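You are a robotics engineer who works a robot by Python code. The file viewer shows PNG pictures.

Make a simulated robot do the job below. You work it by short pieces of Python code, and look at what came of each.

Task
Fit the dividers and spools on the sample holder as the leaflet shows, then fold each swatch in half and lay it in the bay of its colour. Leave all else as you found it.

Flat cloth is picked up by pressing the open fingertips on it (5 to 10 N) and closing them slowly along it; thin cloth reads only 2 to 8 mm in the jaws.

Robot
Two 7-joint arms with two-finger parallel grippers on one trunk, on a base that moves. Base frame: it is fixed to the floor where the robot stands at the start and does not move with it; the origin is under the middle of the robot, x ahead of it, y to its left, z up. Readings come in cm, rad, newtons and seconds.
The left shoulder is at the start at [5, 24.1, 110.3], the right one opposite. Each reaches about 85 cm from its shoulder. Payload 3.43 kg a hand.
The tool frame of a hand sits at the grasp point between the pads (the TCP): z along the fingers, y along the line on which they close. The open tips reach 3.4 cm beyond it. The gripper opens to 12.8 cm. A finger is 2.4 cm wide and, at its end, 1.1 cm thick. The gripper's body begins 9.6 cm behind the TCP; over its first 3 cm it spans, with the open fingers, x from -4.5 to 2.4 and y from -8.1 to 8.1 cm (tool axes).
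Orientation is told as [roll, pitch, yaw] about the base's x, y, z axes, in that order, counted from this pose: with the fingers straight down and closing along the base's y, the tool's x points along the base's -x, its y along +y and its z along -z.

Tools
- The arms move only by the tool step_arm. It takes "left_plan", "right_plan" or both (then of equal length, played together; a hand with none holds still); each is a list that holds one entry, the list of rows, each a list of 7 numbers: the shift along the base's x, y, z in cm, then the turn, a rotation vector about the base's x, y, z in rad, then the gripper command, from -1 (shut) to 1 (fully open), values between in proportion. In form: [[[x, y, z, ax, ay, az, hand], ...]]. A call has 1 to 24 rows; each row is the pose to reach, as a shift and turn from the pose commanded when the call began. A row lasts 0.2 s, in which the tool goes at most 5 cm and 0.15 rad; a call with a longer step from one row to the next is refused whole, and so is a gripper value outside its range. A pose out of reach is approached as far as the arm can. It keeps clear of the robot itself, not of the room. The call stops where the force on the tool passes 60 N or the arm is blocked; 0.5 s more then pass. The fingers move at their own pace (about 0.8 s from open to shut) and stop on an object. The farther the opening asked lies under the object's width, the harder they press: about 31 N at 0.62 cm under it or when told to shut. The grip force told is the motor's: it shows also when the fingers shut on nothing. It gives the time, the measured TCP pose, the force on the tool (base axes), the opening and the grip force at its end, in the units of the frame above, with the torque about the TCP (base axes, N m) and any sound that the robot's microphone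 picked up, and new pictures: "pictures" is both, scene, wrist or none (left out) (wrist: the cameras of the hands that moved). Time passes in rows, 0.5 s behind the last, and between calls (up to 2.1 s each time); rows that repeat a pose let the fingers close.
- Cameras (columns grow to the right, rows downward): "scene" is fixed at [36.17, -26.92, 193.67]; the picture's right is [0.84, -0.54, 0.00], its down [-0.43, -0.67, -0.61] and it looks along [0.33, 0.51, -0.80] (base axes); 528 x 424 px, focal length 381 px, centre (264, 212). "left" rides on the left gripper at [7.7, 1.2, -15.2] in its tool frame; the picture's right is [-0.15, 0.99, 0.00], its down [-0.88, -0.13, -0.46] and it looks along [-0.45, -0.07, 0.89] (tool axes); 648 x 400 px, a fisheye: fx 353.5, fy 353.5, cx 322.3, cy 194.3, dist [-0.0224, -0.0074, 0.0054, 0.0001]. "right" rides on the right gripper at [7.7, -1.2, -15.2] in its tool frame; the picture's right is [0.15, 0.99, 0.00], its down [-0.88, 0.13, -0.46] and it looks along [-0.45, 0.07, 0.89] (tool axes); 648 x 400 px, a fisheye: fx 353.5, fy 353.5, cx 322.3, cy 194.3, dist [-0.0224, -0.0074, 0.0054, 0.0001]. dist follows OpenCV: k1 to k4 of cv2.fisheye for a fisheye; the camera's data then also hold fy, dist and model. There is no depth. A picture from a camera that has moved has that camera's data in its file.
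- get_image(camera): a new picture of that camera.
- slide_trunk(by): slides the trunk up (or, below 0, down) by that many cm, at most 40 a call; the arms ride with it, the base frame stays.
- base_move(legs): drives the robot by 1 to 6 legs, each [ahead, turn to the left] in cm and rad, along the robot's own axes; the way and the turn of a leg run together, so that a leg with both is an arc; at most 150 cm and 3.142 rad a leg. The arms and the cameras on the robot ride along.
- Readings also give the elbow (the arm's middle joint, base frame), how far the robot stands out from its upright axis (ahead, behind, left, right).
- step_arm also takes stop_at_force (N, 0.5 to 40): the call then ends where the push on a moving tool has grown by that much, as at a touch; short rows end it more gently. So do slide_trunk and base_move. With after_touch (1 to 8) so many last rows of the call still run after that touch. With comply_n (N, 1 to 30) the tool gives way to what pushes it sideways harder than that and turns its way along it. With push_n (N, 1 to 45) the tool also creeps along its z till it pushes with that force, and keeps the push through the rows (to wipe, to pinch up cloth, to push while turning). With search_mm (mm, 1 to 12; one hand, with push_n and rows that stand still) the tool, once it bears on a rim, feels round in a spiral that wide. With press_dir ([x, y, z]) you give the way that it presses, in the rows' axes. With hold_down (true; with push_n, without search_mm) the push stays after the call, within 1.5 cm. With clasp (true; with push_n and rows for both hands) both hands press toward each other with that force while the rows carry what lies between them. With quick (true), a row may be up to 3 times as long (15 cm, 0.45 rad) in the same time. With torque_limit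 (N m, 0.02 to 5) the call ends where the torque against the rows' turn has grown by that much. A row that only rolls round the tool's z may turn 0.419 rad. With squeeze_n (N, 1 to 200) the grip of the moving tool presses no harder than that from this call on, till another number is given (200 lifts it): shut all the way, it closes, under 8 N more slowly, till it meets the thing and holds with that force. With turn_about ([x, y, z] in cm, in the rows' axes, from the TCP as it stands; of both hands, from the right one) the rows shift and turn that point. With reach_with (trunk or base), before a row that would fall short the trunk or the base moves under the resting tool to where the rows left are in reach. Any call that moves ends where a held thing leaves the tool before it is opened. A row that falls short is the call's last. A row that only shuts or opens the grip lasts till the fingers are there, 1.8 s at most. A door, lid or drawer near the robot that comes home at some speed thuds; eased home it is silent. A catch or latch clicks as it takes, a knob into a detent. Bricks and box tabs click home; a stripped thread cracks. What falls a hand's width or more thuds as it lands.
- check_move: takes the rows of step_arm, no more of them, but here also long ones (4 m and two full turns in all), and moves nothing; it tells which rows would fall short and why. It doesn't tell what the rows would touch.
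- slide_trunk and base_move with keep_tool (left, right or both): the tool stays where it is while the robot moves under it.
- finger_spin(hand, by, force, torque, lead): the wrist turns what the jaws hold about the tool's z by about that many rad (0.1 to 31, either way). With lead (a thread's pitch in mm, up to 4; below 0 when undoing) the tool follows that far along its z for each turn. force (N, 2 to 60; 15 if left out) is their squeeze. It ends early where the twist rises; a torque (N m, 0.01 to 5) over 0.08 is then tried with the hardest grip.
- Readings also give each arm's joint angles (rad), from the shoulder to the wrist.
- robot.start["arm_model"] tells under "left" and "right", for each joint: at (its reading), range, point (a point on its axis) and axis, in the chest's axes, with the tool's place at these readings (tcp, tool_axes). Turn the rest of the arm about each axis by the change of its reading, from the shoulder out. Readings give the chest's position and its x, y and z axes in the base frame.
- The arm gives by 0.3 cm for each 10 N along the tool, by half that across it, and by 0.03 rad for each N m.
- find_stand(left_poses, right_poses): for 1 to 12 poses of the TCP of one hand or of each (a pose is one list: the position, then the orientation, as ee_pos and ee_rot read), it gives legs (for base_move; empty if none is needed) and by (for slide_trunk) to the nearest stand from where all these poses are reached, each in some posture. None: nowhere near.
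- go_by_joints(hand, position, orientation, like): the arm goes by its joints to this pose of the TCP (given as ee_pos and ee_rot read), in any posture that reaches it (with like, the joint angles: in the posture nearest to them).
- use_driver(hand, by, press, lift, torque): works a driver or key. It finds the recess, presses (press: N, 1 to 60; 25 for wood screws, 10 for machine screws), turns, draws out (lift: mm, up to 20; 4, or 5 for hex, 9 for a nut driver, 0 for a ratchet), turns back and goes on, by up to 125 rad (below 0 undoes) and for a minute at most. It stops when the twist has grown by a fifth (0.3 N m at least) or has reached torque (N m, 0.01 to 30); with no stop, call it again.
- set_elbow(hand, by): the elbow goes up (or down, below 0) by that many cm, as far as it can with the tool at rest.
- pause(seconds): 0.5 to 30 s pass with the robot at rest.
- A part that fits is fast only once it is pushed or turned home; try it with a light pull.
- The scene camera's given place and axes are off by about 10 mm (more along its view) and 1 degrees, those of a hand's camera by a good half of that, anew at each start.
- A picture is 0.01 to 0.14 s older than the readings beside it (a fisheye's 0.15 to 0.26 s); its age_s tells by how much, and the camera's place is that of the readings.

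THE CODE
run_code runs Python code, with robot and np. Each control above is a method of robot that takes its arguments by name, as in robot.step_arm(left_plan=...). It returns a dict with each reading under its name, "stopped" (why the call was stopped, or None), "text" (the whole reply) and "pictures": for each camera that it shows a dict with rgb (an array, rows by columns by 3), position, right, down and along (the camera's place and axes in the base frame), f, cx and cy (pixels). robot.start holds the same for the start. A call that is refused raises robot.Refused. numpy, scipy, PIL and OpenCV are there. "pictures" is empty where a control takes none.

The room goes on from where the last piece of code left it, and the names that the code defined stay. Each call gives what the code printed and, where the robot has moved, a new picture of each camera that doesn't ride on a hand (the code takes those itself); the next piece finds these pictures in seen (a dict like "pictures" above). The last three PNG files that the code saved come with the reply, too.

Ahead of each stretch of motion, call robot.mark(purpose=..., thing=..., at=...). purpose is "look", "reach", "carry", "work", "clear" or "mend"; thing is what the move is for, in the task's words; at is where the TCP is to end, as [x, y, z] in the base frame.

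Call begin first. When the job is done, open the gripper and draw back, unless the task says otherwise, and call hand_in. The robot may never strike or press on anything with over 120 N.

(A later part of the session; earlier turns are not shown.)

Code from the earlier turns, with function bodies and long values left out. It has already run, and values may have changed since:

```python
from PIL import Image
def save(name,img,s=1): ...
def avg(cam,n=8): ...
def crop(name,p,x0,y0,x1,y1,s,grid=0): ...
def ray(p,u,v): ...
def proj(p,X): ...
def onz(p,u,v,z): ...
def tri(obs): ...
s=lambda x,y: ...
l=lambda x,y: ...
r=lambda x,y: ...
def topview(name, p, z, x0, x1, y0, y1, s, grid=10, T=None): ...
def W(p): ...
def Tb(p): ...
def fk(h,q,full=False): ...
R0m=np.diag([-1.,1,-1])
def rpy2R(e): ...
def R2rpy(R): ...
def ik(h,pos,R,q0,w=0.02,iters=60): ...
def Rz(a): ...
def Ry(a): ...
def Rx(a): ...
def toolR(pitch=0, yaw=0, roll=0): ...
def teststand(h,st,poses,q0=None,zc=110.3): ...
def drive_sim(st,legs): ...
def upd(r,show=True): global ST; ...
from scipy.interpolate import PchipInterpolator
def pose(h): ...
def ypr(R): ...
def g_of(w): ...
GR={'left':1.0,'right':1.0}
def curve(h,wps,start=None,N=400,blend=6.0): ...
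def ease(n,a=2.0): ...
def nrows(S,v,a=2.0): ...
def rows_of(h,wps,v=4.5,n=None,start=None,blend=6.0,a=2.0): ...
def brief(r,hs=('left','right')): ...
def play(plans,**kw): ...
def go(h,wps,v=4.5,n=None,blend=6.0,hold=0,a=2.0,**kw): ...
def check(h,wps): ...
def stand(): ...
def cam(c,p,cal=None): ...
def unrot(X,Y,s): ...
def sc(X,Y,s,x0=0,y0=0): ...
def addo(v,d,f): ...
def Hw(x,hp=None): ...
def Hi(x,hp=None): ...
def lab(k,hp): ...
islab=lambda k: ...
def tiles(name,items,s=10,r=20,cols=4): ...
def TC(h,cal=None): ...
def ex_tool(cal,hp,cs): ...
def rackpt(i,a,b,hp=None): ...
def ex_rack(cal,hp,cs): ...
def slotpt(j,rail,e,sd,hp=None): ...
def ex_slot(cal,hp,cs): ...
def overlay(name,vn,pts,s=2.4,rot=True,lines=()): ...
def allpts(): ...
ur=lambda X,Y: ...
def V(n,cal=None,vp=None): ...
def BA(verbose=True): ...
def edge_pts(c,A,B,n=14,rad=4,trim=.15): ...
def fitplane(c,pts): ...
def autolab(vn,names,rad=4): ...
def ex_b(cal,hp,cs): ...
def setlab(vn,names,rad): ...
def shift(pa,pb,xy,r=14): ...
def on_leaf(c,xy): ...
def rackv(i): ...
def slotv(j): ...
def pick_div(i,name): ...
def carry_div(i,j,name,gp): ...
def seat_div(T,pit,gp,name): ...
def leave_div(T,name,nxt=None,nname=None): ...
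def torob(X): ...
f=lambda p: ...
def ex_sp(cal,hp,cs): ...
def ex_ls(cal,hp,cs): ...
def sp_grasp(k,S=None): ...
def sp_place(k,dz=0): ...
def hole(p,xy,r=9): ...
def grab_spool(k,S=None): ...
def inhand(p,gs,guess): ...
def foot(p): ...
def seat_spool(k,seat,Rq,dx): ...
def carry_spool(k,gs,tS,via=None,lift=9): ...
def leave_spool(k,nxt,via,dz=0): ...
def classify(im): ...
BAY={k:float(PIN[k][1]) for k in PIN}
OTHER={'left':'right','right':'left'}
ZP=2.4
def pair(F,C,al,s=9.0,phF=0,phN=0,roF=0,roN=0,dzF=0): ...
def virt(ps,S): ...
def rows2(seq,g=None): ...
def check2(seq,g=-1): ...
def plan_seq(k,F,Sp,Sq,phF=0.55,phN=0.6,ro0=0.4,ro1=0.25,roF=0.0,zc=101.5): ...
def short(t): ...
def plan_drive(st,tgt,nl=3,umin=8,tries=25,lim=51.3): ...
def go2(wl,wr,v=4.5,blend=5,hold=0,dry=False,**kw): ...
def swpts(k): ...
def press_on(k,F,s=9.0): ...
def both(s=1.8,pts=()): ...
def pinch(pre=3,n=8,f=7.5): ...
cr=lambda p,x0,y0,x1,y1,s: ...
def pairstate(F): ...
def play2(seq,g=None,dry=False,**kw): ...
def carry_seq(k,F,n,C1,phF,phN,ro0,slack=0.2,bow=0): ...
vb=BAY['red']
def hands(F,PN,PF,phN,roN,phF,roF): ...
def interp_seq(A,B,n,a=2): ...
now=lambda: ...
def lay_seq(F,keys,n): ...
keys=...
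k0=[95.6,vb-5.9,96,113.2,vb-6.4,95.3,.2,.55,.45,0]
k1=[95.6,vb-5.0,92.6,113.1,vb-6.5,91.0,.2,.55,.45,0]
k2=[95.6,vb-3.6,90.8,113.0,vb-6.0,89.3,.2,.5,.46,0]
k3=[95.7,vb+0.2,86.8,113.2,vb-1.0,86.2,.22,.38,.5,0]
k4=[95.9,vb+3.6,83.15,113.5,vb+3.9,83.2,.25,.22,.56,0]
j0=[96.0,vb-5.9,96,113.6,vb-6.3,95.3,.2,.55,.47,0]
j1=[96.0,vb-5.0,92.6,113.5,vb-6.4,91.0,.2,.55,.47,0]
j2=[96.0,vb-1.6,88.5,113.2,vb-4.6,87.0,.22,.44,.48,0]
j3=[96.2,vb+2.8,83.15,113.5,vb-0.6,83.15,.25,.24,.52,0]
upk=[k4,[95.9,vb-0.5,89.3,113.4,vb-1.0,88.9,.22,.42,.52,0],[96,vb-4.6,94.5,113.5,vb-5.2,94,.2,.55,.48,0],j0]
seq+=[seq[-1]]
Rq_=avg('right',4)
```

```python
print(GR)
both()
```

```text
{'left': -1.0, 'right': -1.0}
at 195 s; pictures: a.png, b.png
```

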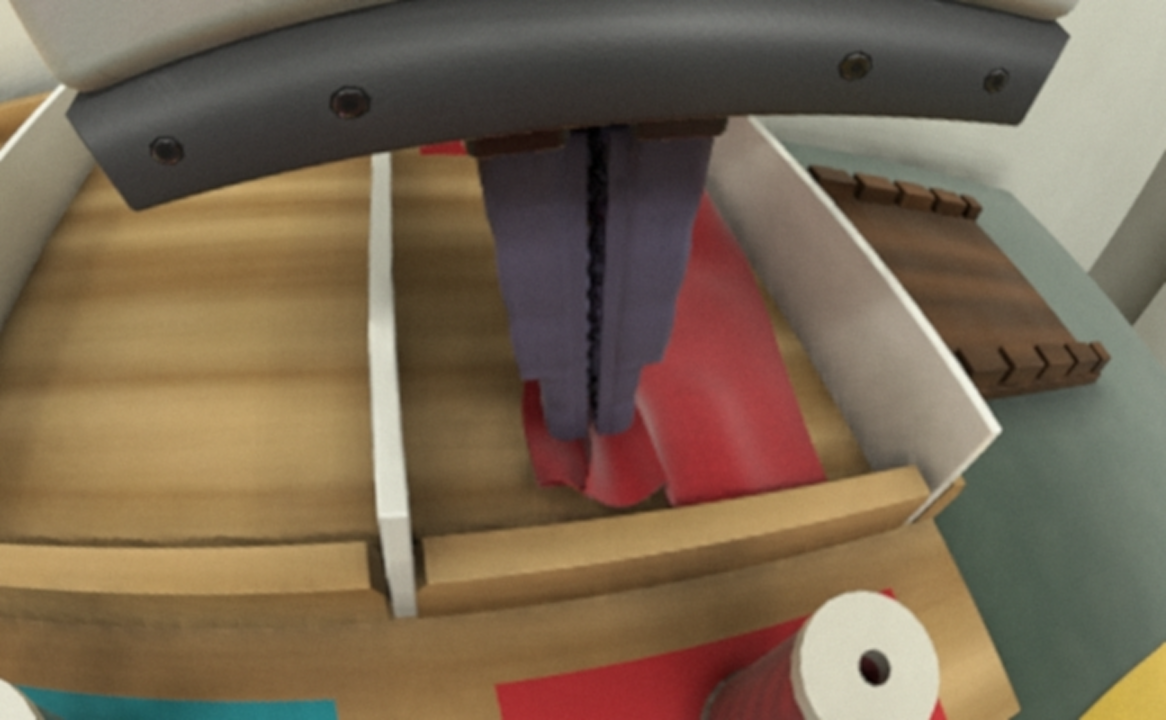

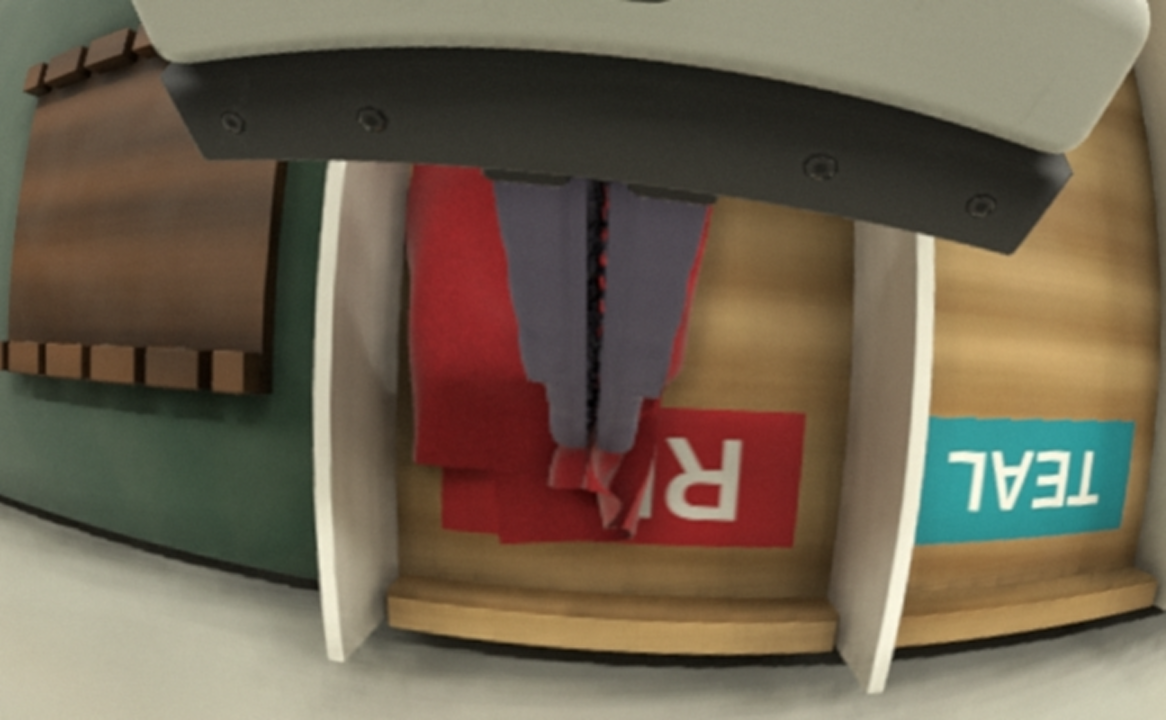

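```python
b=avg('right',3); a=avg('left',3); s=avg('scene',3)
im=np.rot90(np.clip(b['rgb'],0,255).astype(np.uint8),2)
Image.fromarray(np.ascontiguousarray(im[180:340,200:470])).resize((1350,800),Image.BICUBIC).save('b.png')
im=np.rot90(np.clip(a['rgb'],0,255).astype(np.uint8),2)
Image.fromarray(np.ascontiguousarray(im[150:330,250:520])).resize((1350,900),Image.BICUBIC).save('a.png')
Image.fromarray(np.clip(s['rgb'],0,255).astype(np.uint8)).resize((1320,1060),Image.BICUBIC).save('c.png')
```

```text
at 195 s; pictures: b.png, a.png, c.png
```

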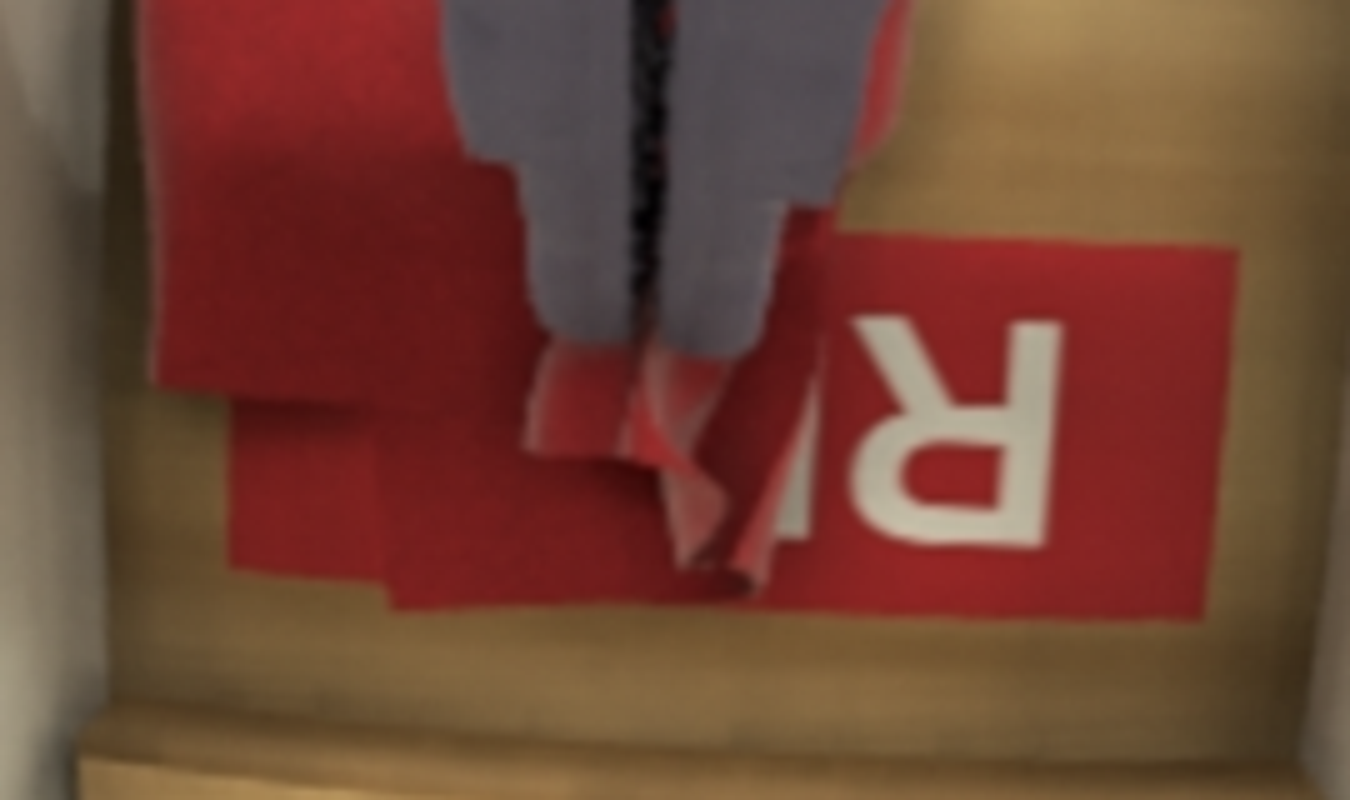

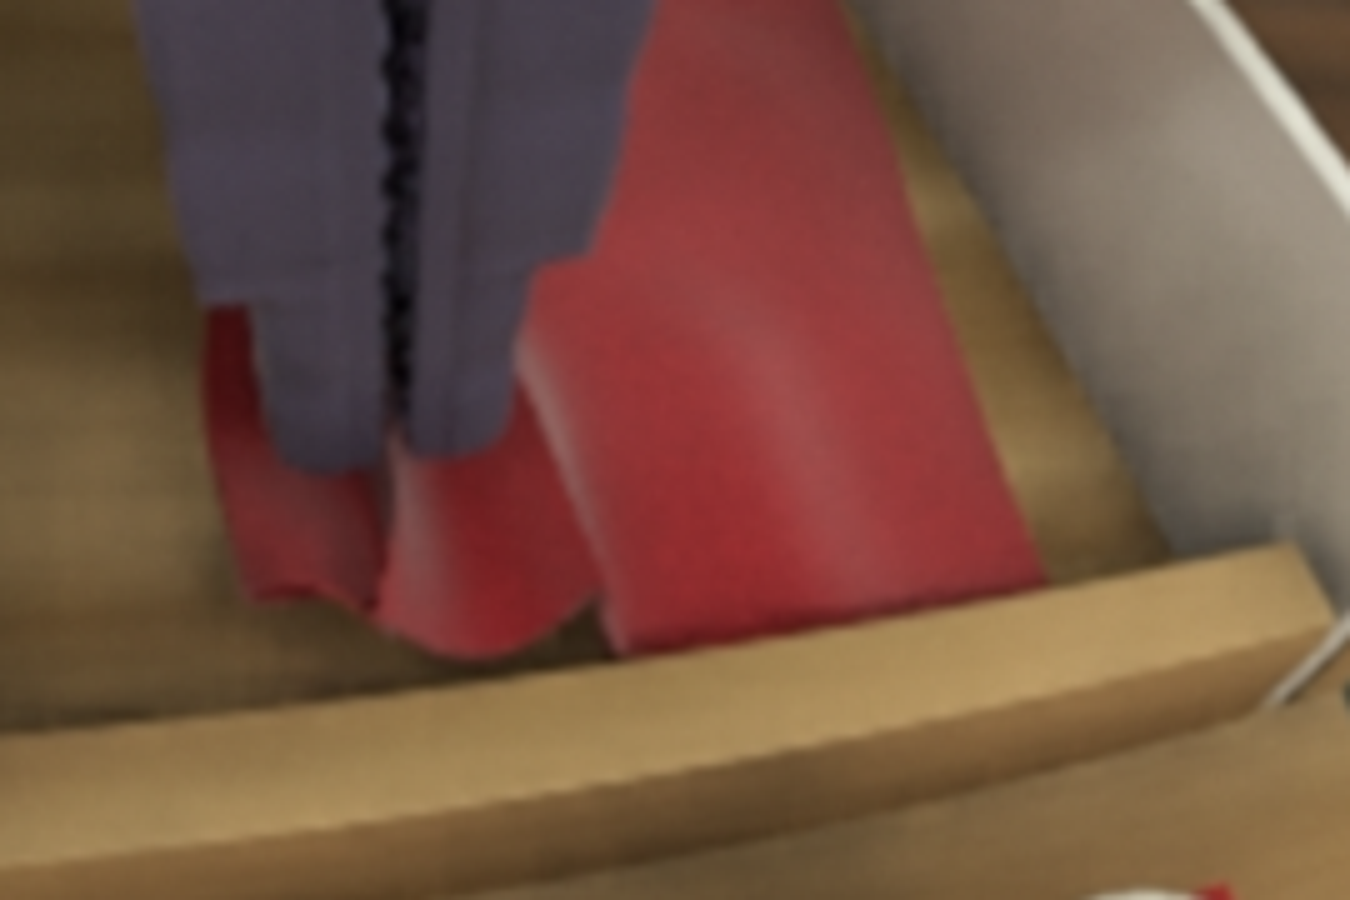

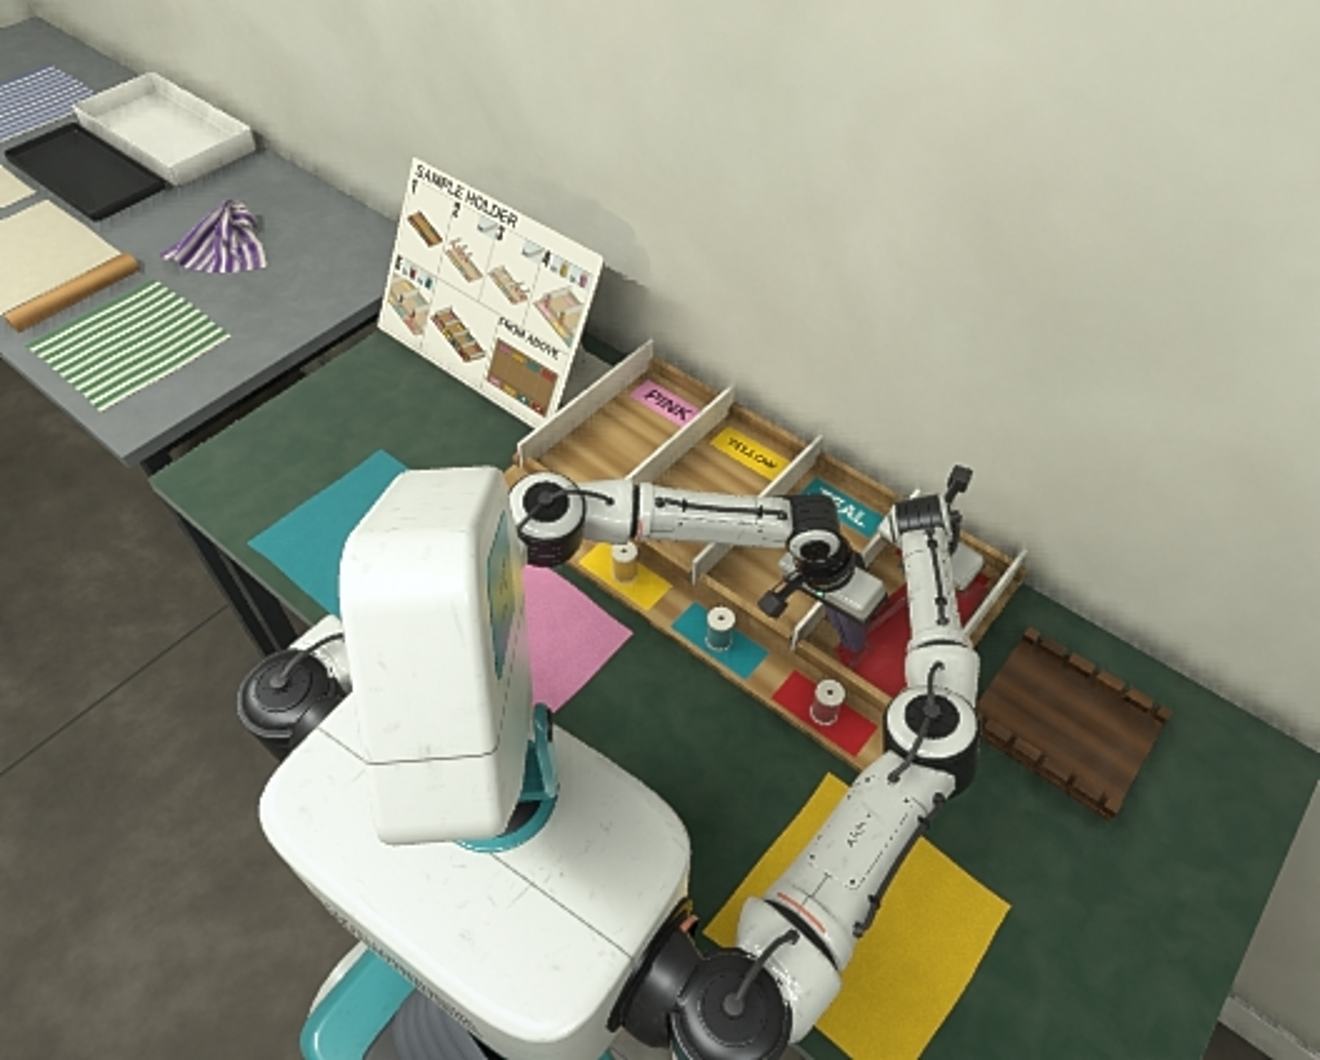

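```python
F='right'; vb=BAY['red']
keys=[j3,
 [96.3,vb+3.8,83.15,113.5,vb+0.8,83.15,.25,.22,.52,0],
 [96.3,vb+4.1,83.15,113.5,vb+2.6,83.15,.25,.20,.52,0],
 [96.3,vb+4.3,83.3,113.5,vb+4.2,83.2,.25,.20,.52,0]]
seq=lay_seq(F,keys,7)
up=hands(F,(95.5,vb+4.3,91),(112.5,vb+3.5,91),.25,.2,.52,0)
seq+=interp_seq(seq[-1],up,5); seq+=[seq[-1]]
gF=[-1,-1]+[g_of(2.5)]*(len(seq)-2); gN=[-1,-1,-1,-1]+[g_of(1.8)]*(len(seq)-4)
print(short(check2(seq)))
rw=rows2(seq)
for i in range(len(seq)): rw['right'][i][6]=float(gF[i]); rw['left'][i][6]=float(gN[i])
print(np.round([[*s['left'][0],*s['right'][0]] for s in seq],2))
if 'every row' in check2(seq):
    robot.mark(purpose='clear',thing='red swatch',at=[float(v) for v in W(up['right'][0])])
    r=play(rw)
    a,b=both()
```

```text
ok
[[ 95.7  -11.9   85.41 112.31 -15.75  85.23]
 [ 95.75 -11.36  85.42 112.31 -14.99  85.23]
 [ 95.74 -11.15  85.42 112.31 -14.15  85.23]
 [ 95.73 -11.06  85.43 112.31 -13.32  85.23]
 [ 95.72 -10.96  85.45 112.31 -12.49  85.24]
 [ 95.71 -10.88  85.53 112.31 -11.74  85.27]
 [ 95.71 -10.85  85.58 112.31 -11.41  85.28]
 [ 95.62 -10.85  86.43 112.2  -11.48  86.15]
 [ 95.42 -10.84  88.36 111.95 -11.65  88.1 ]
 [ 95.2  -10.84  90.5  111.67 -11.84  90.27]
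 [ 95.01 -10.84  92.42 111.42 -12.01  92.22]
 [ 94.92 -10.84  93.28 111.31 -12.08  93.08]
 [ 94.92 -10.84  93.28 111.31 -12.08  93.08]]
right t=197.8 pos [111.36 -12.12  93.09] ypr [3.1162, -0.518, 0.0] F [ 2.65  0.12 -2.4 ] T [ 0.01  0.24 -0.08] w 2.51 gf 0.1 
   q [ 1.71  0.11 -1.77  0.66  1.46 -1.16 -2.41] elbow [ 74.41 -28.12 113.3 ] chest z 109.56
left t=197.8 pos [ 94.87 -10.83  93.3 ] ypr [0.036, 0.244, -0.208] F [-0.61  1.76 -0.2 ] T [-0.35 -0.07  0.1 ] w 1.78 gf 0.0 
   q [ 1.8  -0.09 -1.76  0.94  1.8  -1.23  0.93] elbow [ 69.15  16.33 116.1 ] chest z 109.56
  > left joints allow a turn about the tool's z of: [2.793, -1.222]
  > right joints allow a turn about the tool's z of: [5.411, -0.524]
  > stops so far: 1
at 198 s; pictures: scene, a.png, b.png
```

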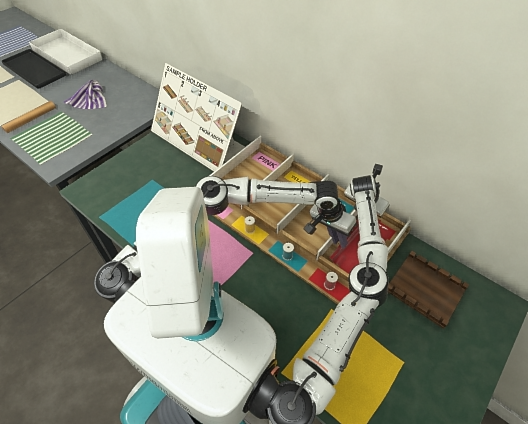

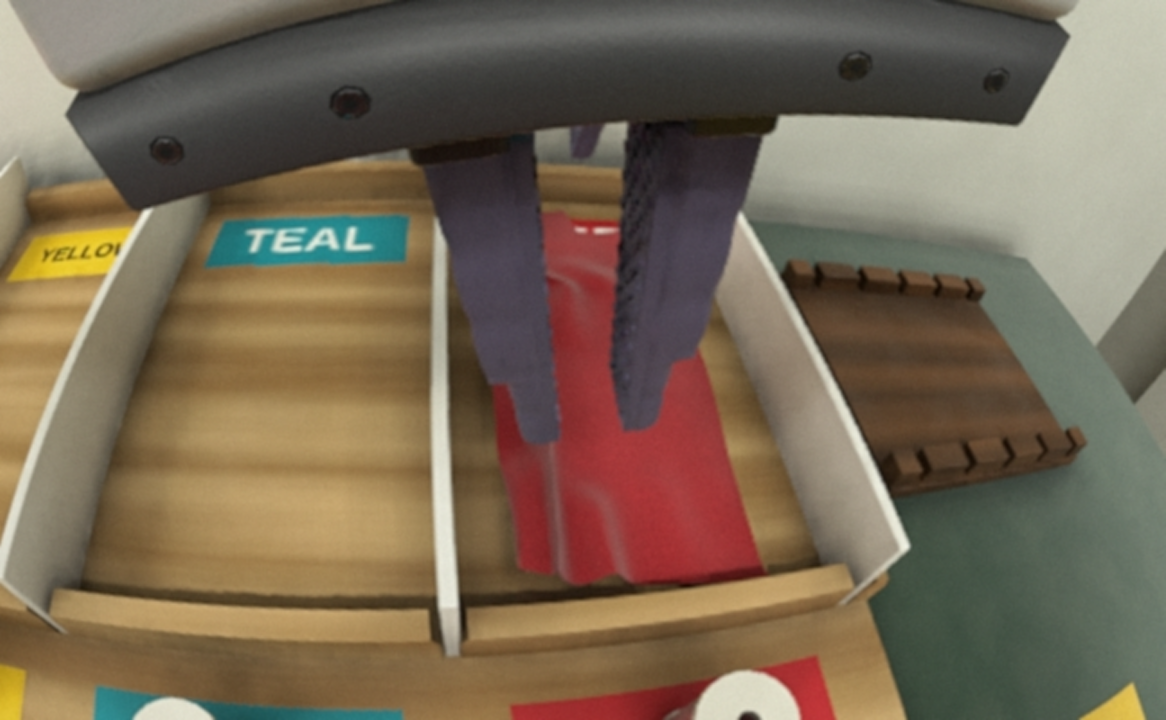

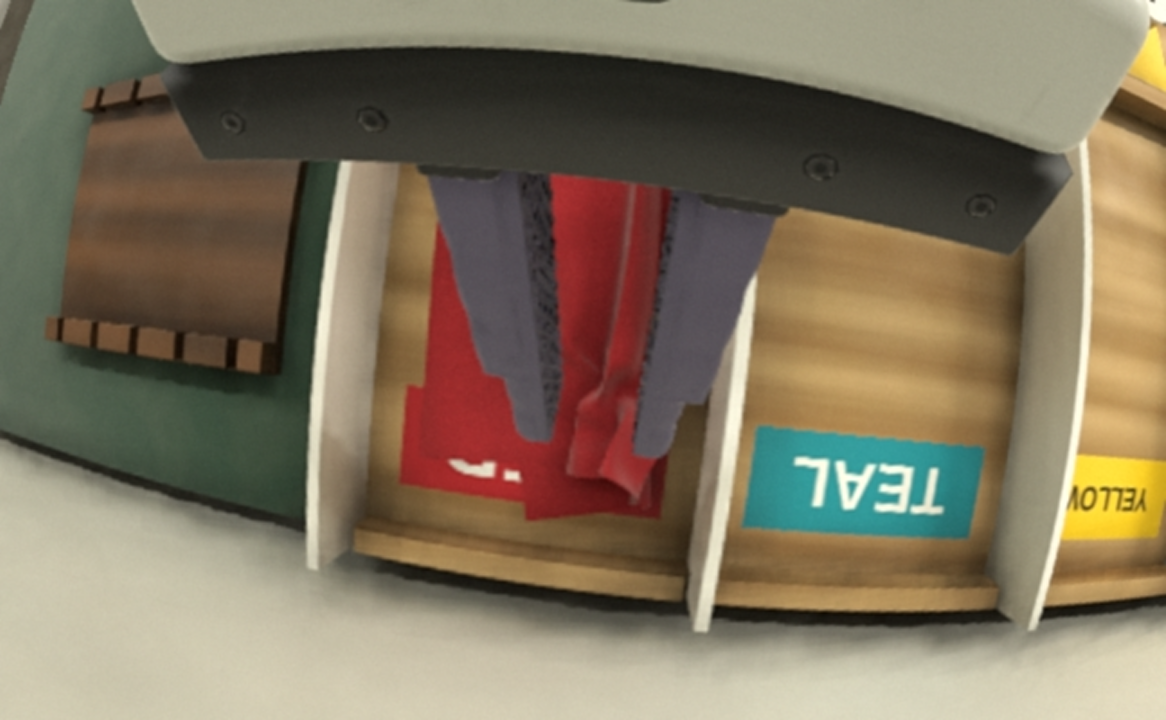

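```python
b=avg('right',4); a=avg('left',4)
cb=cam('right',b); ca=cam('left',a)
topview('b.png',cb,81.4,106,123,-26,-6,55,grid=2)
topview('a.png',ca,81.4,89,123,-26,-6,32,grid=2)
im=np.rot90(np.clip(b['rgb'],0,255).astype(np.uint8),2)
Image.fromarray(np.ascontiguousarray(im[170:310,200:400])).resize((1400,980),Image.BICUBIC).save('c.png')
```

```text
at 198 s; pictures: b.png, a.png, c.png
```

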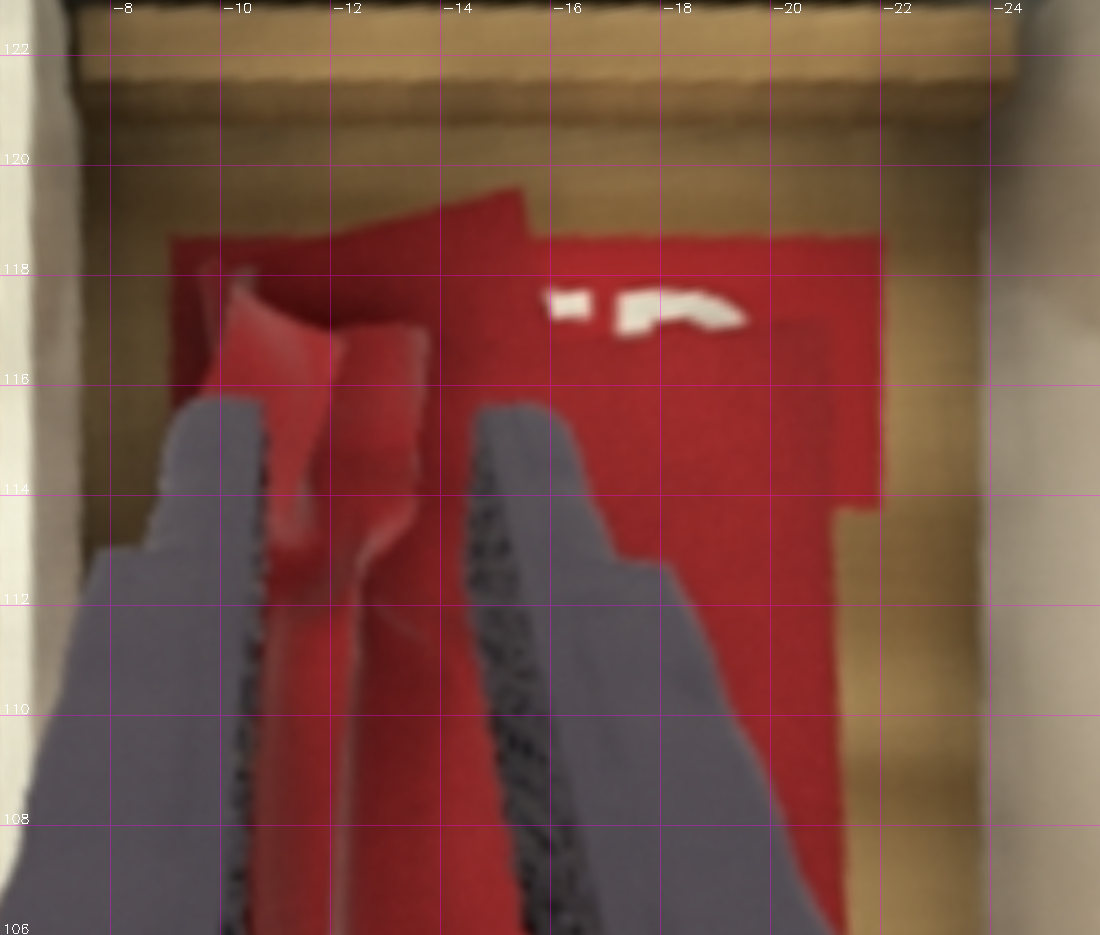

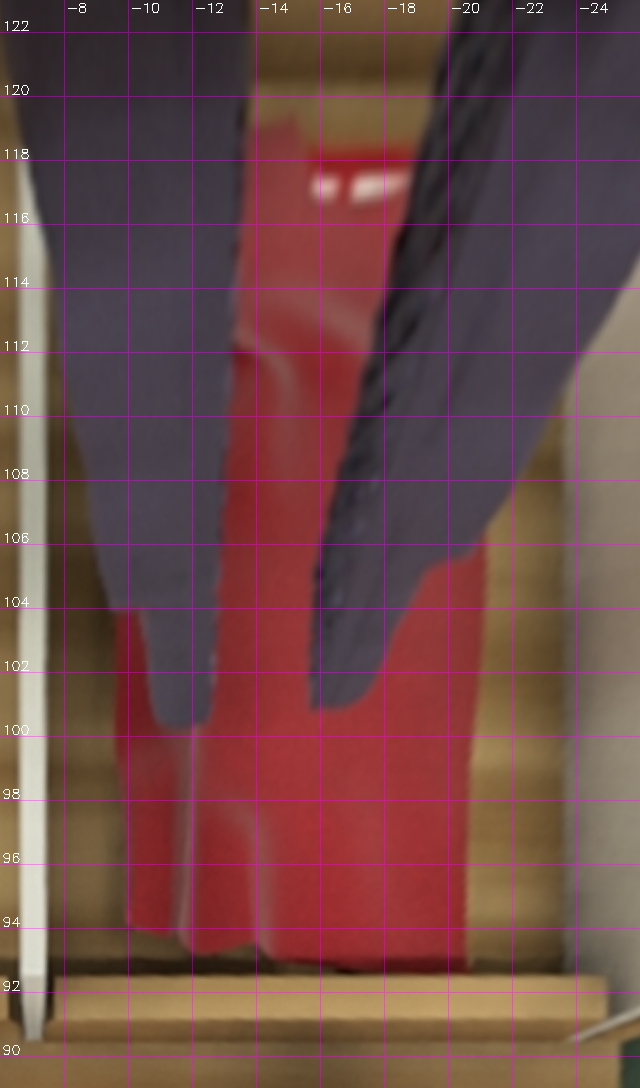

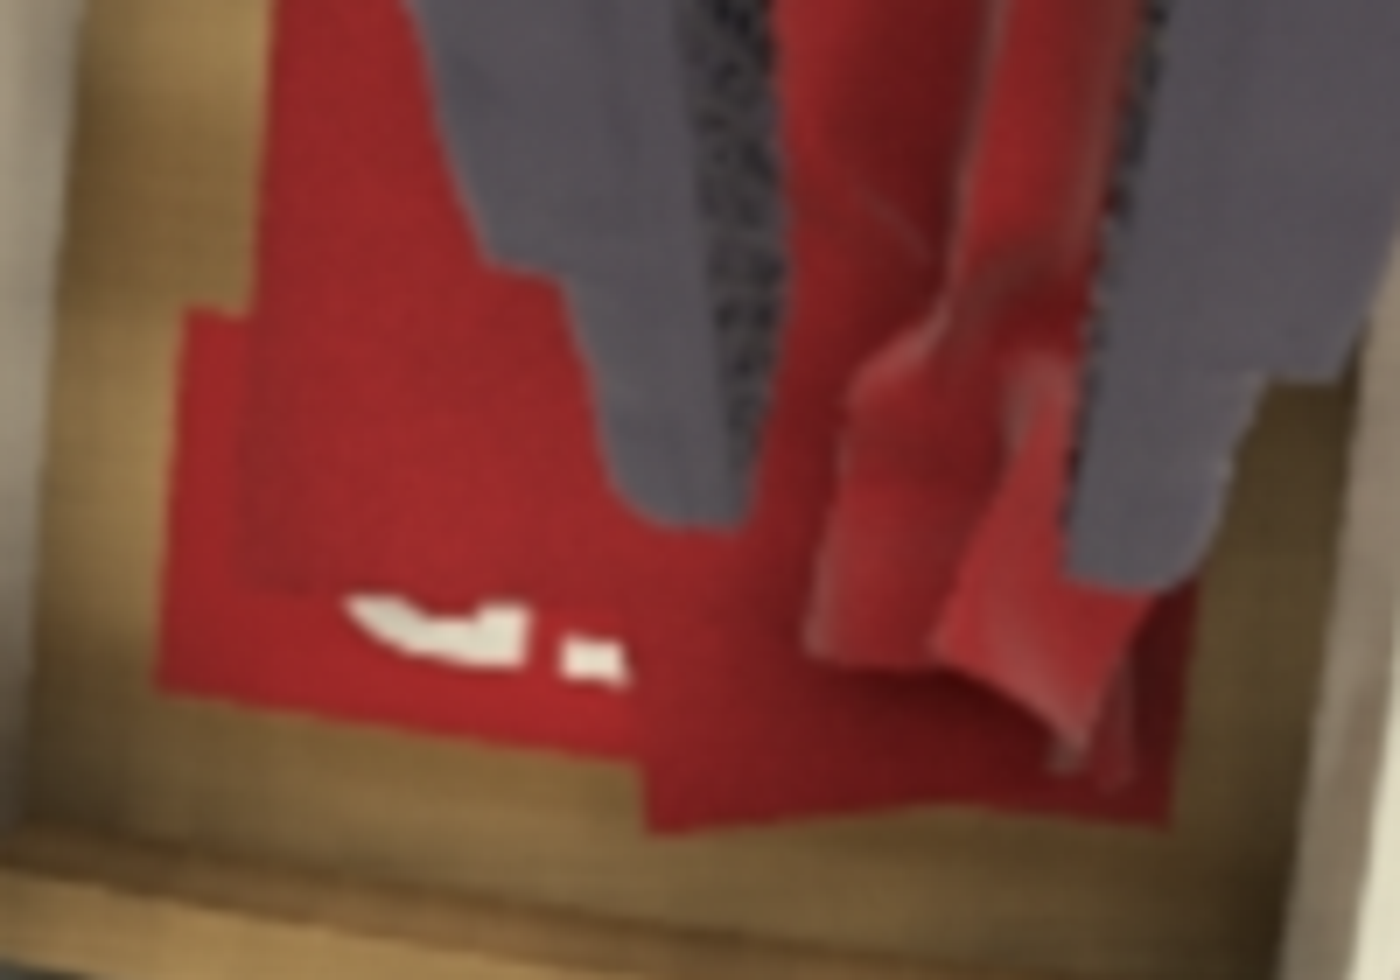

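```python
a=avg('left',10); ca=cam('left',a)
im=np.rot90(np.clip(a['rgb'],0,255),2)
c=np.clip(im[250:345,265:445]*1.4,0,255).astype(np.uint8)
Image.fromarray(np.ascontiguousarray(c)).resize((1440,760),Image.BICUBIC).save('a.png')
c=np.clip(im[100:260,280:400]*1.4,0,255).astype(np.uint8)
Image.fromarray(np.ascontiguousarray(c)).resize((840,1120),Image.BICUBIC).save('b.png')
s=avg('scene',10); crop('c.png',s,315,200,405,300,11)
print(ca['position'],cb['position'])
```

```text
[ 83.59  -7.07 105.04] [110.88 -11.39 110.93]
at 198 s; pictures: a.png, b.png, c.png
```

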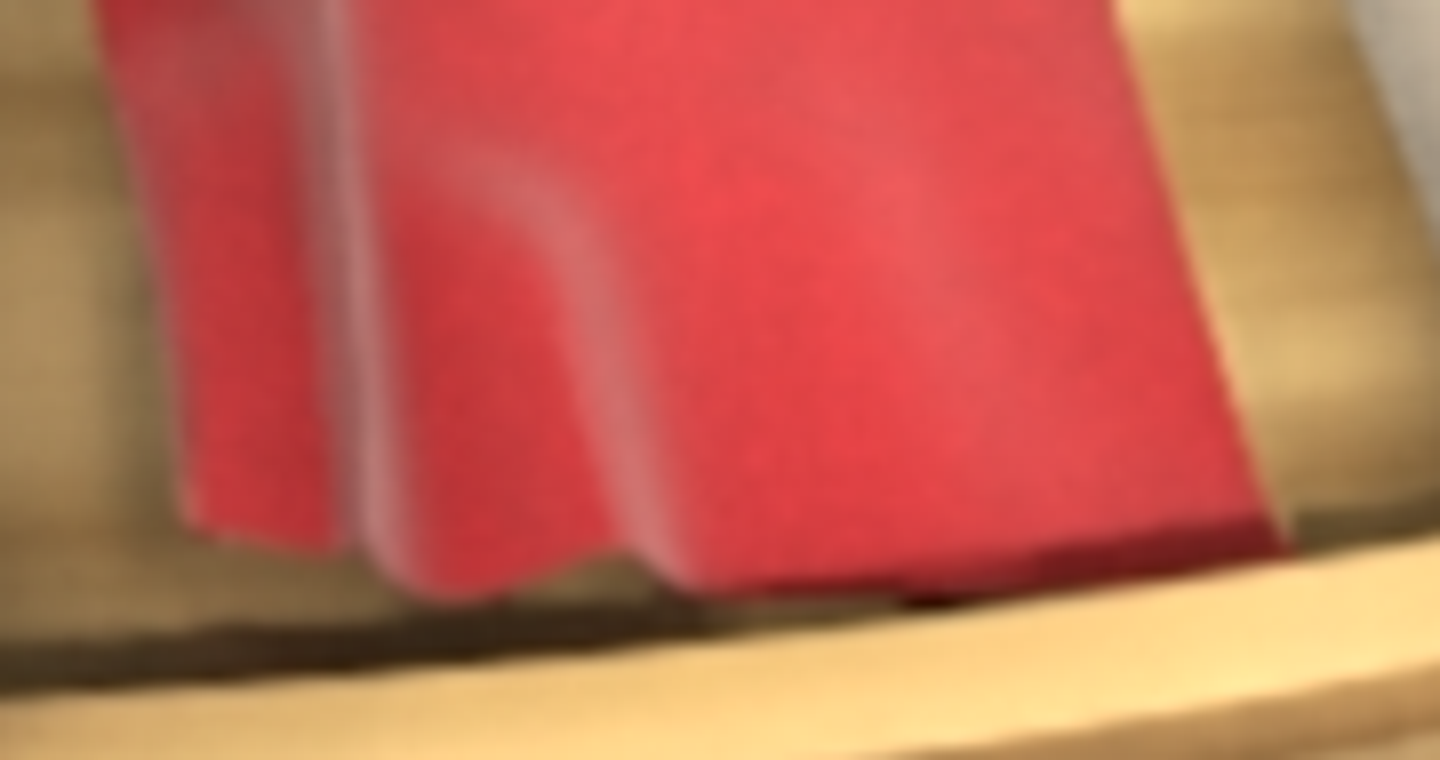

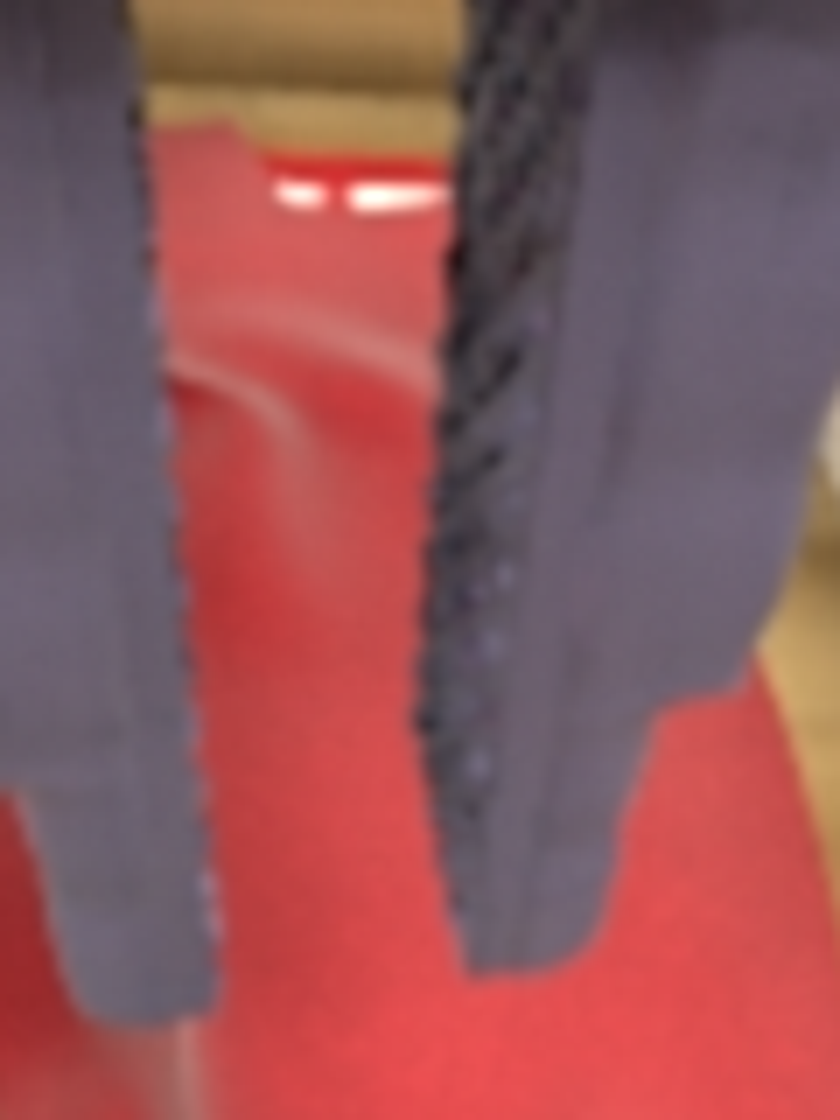

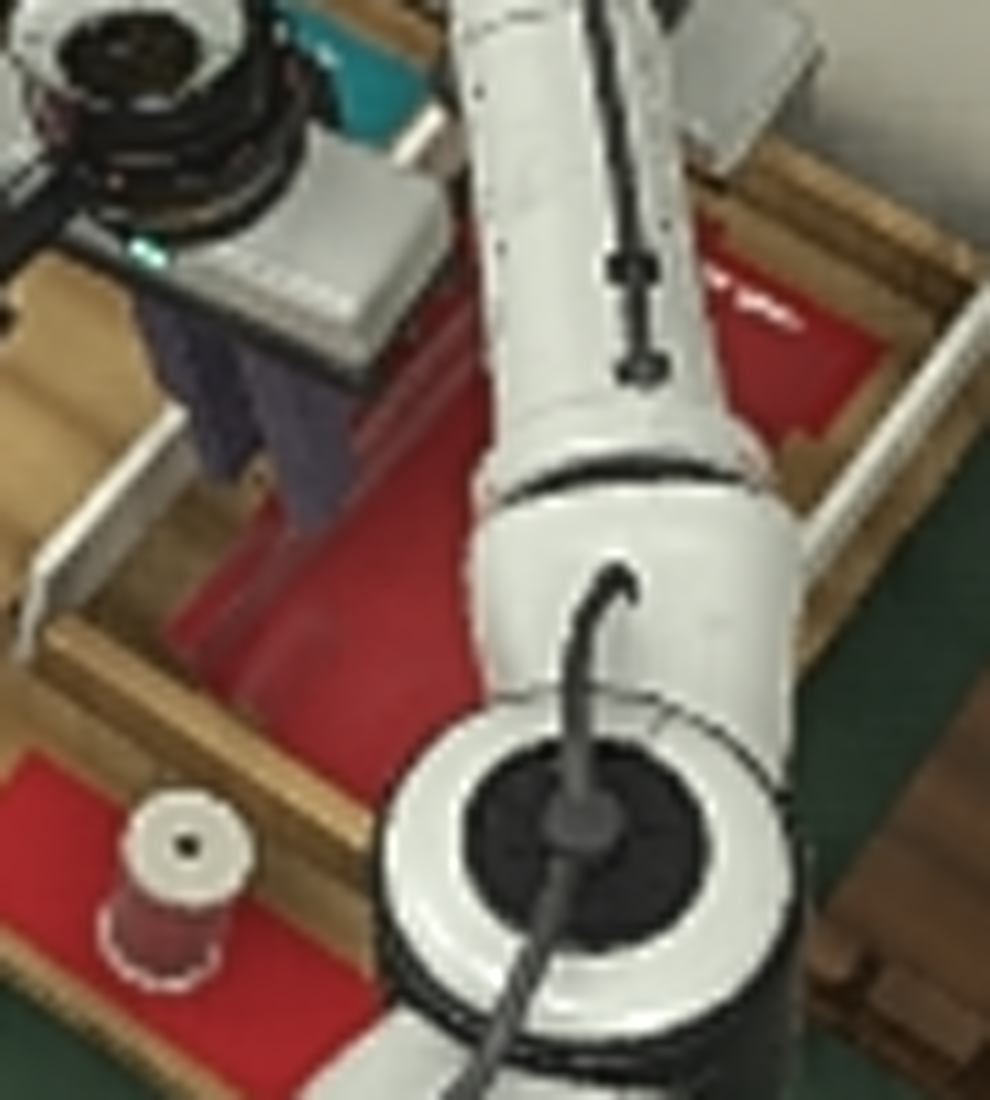

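```python
def tipP(uc,v,ph,z0=81.3):
    # P for a finger whose low tip edge touches at uc
    return np.array([uc+1.2*np.cos(ph)-1.0*np.sin(ph),v,z0+1.2*np.sin(ph)+1.0*np.cos(ph)])
def T(seq,g=g_of(3)): return short(check2(seq,g))
for phN in (0.1,0.25,0.4,0.55):
  for roF in (0,-0.2,-0.4):
    A=hands(F,tipP(93.2,-18.5,phN)+[0,0,5],tipP(114,-19.1,.52)+[0,0,5],phN,0,.52,roF)
    B=hands(F,tipP(93.2,-18.5,phN),tipP(114,-19.1,.52),phN,0,.52,roF)
    print(phN,roF,T(interp_seq(now(),A,3)+[B])[:260])
```

```text
0.1 0 left hand would fall short: row 2, 3, 4 (row 2: the arm would meet the robot's body; short by 3.4 cm and 0.105 | right hand would fall short: row 4 (row 4: the arm would meet the other arm; short by 0.4 cm and 0.0 rad; anot
0.1 -0.2 left hand would fall short: row 2, 3, 4 (row 2: the arm would meet the robot's body; short by 3.4 cm and 0.105
0.1 -0.4 left hand would fall short: row 2, 3, 4 (row 2: the arm would meet the robot's body; short by 3.4 cm and 0.105
0.25 0 left hand would fall short: row 2, 3, 4 (row 2: the arm would meet the robot's body; short by 2.3 cm and 0.052 | right hand would fall short: row 4 (row 4: the arm would meet the other arm; short by 2.0 cm and 0.0 rad; anot
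0.25 -0.2 left hand would fall short: row 2, 3, 4 (row 2: the arm would meet the robot's body; short by 2.3 cm and 0.052
0.25 -0.4 left hand would fall short: row 2, 3, 4 (row 2: the arm would meet the robot's body; short by 2.3 cm and 0.052
0.4 0 left hand would fall short: row 2, 3, 4 (row 2: the arm would meet the robot's body; short by 0.9 cm and 0.017 | right hand would fall short: row 4 (row 4: the arm would meet the other arm; short by 1.6 cm and 0.0 rad; anot
0.4 -0.2 left hand would fall short: row 2, 3, 4 (row 2: the arm would meet the robot's body; short by 0.9 cm and 0.017
0.4 -0.4 left hand would fall short: row 2, 3, 4 (row 2: the arm would meet the robot's body; short by 0.9 cm and 0.017
0.55 0 left hand would fall short: row 3, 4 (row 3: the arm would meet the robot's body; short by 1.8 cm and 0.07 rad
0.55 -0.2 left hand would fall short: row 3, 4 (row 3: the arm would meet the robot's body; short by 1.8 cm and 0.07 rad
0.55 -0.4 left hand would fall short: row 3, 4 (row 3: the arm would meet the robot's body; short by 1.8 cm and 0.07 rad
at 198 s; pictures: scene
```

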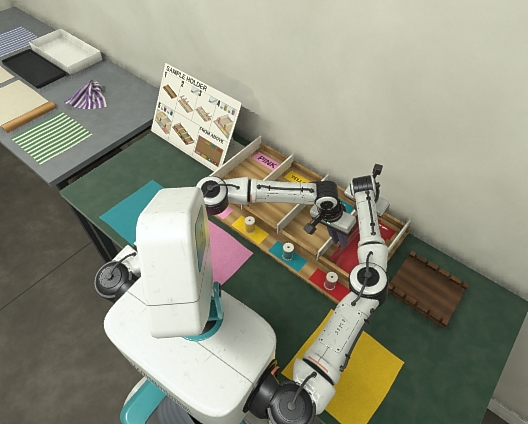

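```python
def hand1(P,ph,ro,yaw=0,far=False,sg=1):
    R=Rz(yaw)@Rx(-sg*ro)@Ry(-ph)@(Rz(np.pi) if far else np.eye(3))@R0m
    return (np.array(P,float)-ZP*R[:,2],R)
def sh(t):
    out=[]
    for part in t.split(' | '):
        out.append(part.replace(' hand would fall short','').replace('the arm would meet','meets')[:95])
    return ' | '.join(out)
c0=stand()
for dth in (0,-0.05,-0.1,-0.15):
  for phN,yw in ((0.3,0),(0.45,0),(0.45,-0.15),(0.45,-0.3)):
    S=(c0[0],c0[1],c0[2]+dth); phF=.55
    A={'left':hand1(tipP(93.2,-18.5,phN)+[0,0,5],phN,0,yw),'right':hand1(tipP(114,-19.1,phF)+[0,0,5],phF,0,0,True)}
    B={'left':hand1(tipP(93.2,-18.5,phN),phN,0,yw),'right':hand1(tipP(114,-19.1,phF),phF,0,0,True)}
    print(dth,phN,yw,sh(T(interp_seq(now(),virt(A,S),3)+[virt(B,S)])))
```

```text
0 0.3 0 left: row 2, 3, 4 (row 2: meets the robot's body; short by 1.8 cm and 0.052 | right: row 4 (row 4: meets the other arm; short by 2.1 cm and 0.0 rad; anot
0 0.45 0 left: row 2, 3, 4 (row 2: meets the robot's body; short by 0.6 cm and 0.017
0 0.45 -0.15 left: row 4 (row 4: meets the robot's body; short by 0.6 cm and 0.0 rad; no
0 0.45 -0.3 ok
-0.05 0.3 0 left: row 2, 3, 4 (row 2: meets the robot's body; short by 0.4 cm and 0.017 | right: row 4 (row 4: meets the other arm; short by 3.9 cm and 0.0 rad; anot
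-0.05 0.45 0 ok
-0.05 0.45 -0.15 ok
-0.05 0.45 -0.3 ok
-0.1 0.3 0 left: row 2, 3, 4 (row 2: meets the other arm; short by 0.4 cm and 0.017 ra | right: row 3, 4 (row 3: meets the other arm; short by 0.4 cm and 0.017 rad;
-0.1 0.45 0 left: row 3 (row 3: meets the other arm; short by 0.4 cm and 0.035 rad; ano | right: row 4 (row 4: meets the other arm; short by 4.2 cm and 0.0 rad; the 
-0.1 0.45 -0.15 ok
-0.1 0.45 -0.3 ok
-0.15 0.3 0 left: row 2, 3 (row 2: meets the other arm; short by 0.9 cm and 0.07 rad; a | right: row 2, 3, 4 (row 2: meets the other arm; short by 1.1 cm and 0.035 r
-0.15 0.45 0 left: row 3 (row 3: meets the other arm; short by 0.5 cm and 0.052 rad; ano | right: row 2, 3, 4 (row 2: meets the other arm; short by 0.7 cm and 0.017 r
-0.15 0.45 -0.15 right: row 3, 4 (row 3: the arm is stretched; short by 1.7 cm and 0.052 rad; no clear po
-0.15 0.45 -0.3 right: row 3, 4 (row 3: the arm is stretched; short by 1.5 cm and 0.035 rad; no clear po
at 198 s; pictures: scene
```

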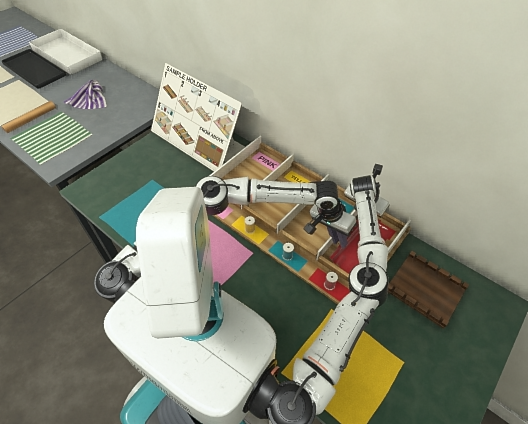

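```python
def H2(F,PN,PF,phN,roN,ywN,phF,roF,ywF=0):
    sg=1 if F=='right' else -1
    return {OTHER[F]:hand1(PN,phN,roN,ywN,False,sg),F:hand1(PF,phF,roF,ywF,True,sg)}
def keyseq(F,keys,n,a=2):
    """keys: [uN,vN,zN,uF,vF,zF,phN,roN,ywN,phF,roF]"""
    K=np.array(keys,float); d=np.r_[0,np.cumsum(np.maximum(np.linalg.norm(np.diff(K[:,:3],axis=0),axis=1),np.linalg.norm(np.diff(K[:,3:6],axis=0),axis=1))+1e-3)]
    f=PchipInterpolator(d,K); return [H2(F,x[:3],x[3:6],*x[6:]) for x in f(ease(n,a)*d[-1])]
for phN,yw in ((0.45,-0.2),(0.45,-0.25),(0.5,-0.15),(0.5,-0.2)):
    phF=.55; PN=tipP(93.6,-18.4,phN); PF=tipP(114,-19.1,phF)
    A=H2(F,PN+[0,0,4],PF+[0,0,4],phN,0,yw,phF,0); B=H2(F,PN,PF,phN,0,yw,phF,0)
    base=interp_seq(now(),A,3)+[B]
    print(phN,yw,PN.round(2),PF.round(2),sh(T(base)))
    for ro in (0.15,0.3):
        ks=[[94.3,-19,93,114.7,-19.3,93,phN,ro/2,yw,phF,0],[95.3,-21,106,115.7,-21,106,phN,ro,yw,phF,0],[95.3,-15,98,115.7,-15,98,phN,ro/2,yw,phF,0],[95.3,-9,92,115.7,-9,92,phN,0,yw,phF,0],[95.3,-14,88,115.7,-14,88,phN,0,yw,phF,0],[95.3,-18.3,83.3,115.7,-18.3,83.3,phN,0.05,yw,phF,0]]
        print('   ',ro,sh(T(base+[H2(F,k[:3],k[3:6],*k[6:]) for k in ks])))
```

```text
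0.45 -0.2 [ 94.25 -18.4   82.72] [114.5  -19.1   82.78] ok
    0.15 left: row 6, 7 (row 6: meets the robot's body; short by 8.9 cm and 0.035 ra | right: row 6, 7, 8 (row 6: the arm is stretched; short by 2.3 cm and 0.0 rad; another po
    0.3 left: row 6 (row 6: meets the robot's body; short by 4.0 cm and 0.052 rad;  | right: row 6, 7, 8 (row 6: meets the other arm; short by 2.8 cm and 0.0 rad
0.45 -0.25 [ 94.25 -18.4   82.72] [114.5  -19.1   82.78] ok
    0.15 left: row 6, 7 (row 6: meets the robot's body; short by 8.5 cm and 0.035 ra | right: row 6, 7, 8 (row 6: the arm is stretched; short by 2.3 cm and 0.0 rad; another po
    0.3 left: row 6 (row 6: meets the other arm; short by 3.5 cm and 0.035 rad; ano | right: row 6, 7, 8 (row 6: meets the other arm; short by 2.8 cm and 0.0 rad
0.5 -0.15 [ 94.17 -18.4   82.75] [114.5  -19.1   82.78] ok
    0.15 left: row 6, 7 (row 6: meets the robot's body; short by 7.0 cm and 0.035 ra | right: row 6, 7, 8 (row 6: the arm is stretched; short by 2.3 cm and 0.0 rad; another po
    0.3 left: row 6 (row 6: meets the other arm; short by 3.8 cm and 0.052 rad; ano | right: row 6, 7, 8 (row 6: meets the other arm; short by 2.8 cm and 0.0 rad
0.5 -0.2 [ 94.17 -18.4   82.75] [114.5  -19.1   82.78] ok
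    0.15 left: row 6, 7 (row 6: meets the robot's body; short by 6.4 cm and 0.035 ra | right: row 6, 7, 8 (row 6: the arm is stretched; short by 2.3 cm and 0.0 rad; another po
    0.3 left: row 6 (row 6: meets the other arm; short by 2.3 cm and 0.035 rad; ano | right: row 6, 7, 8 (row 6: meets the other arm; short by 2.3 cm and 0.0 rad
at 198 s; pictures: scene
```

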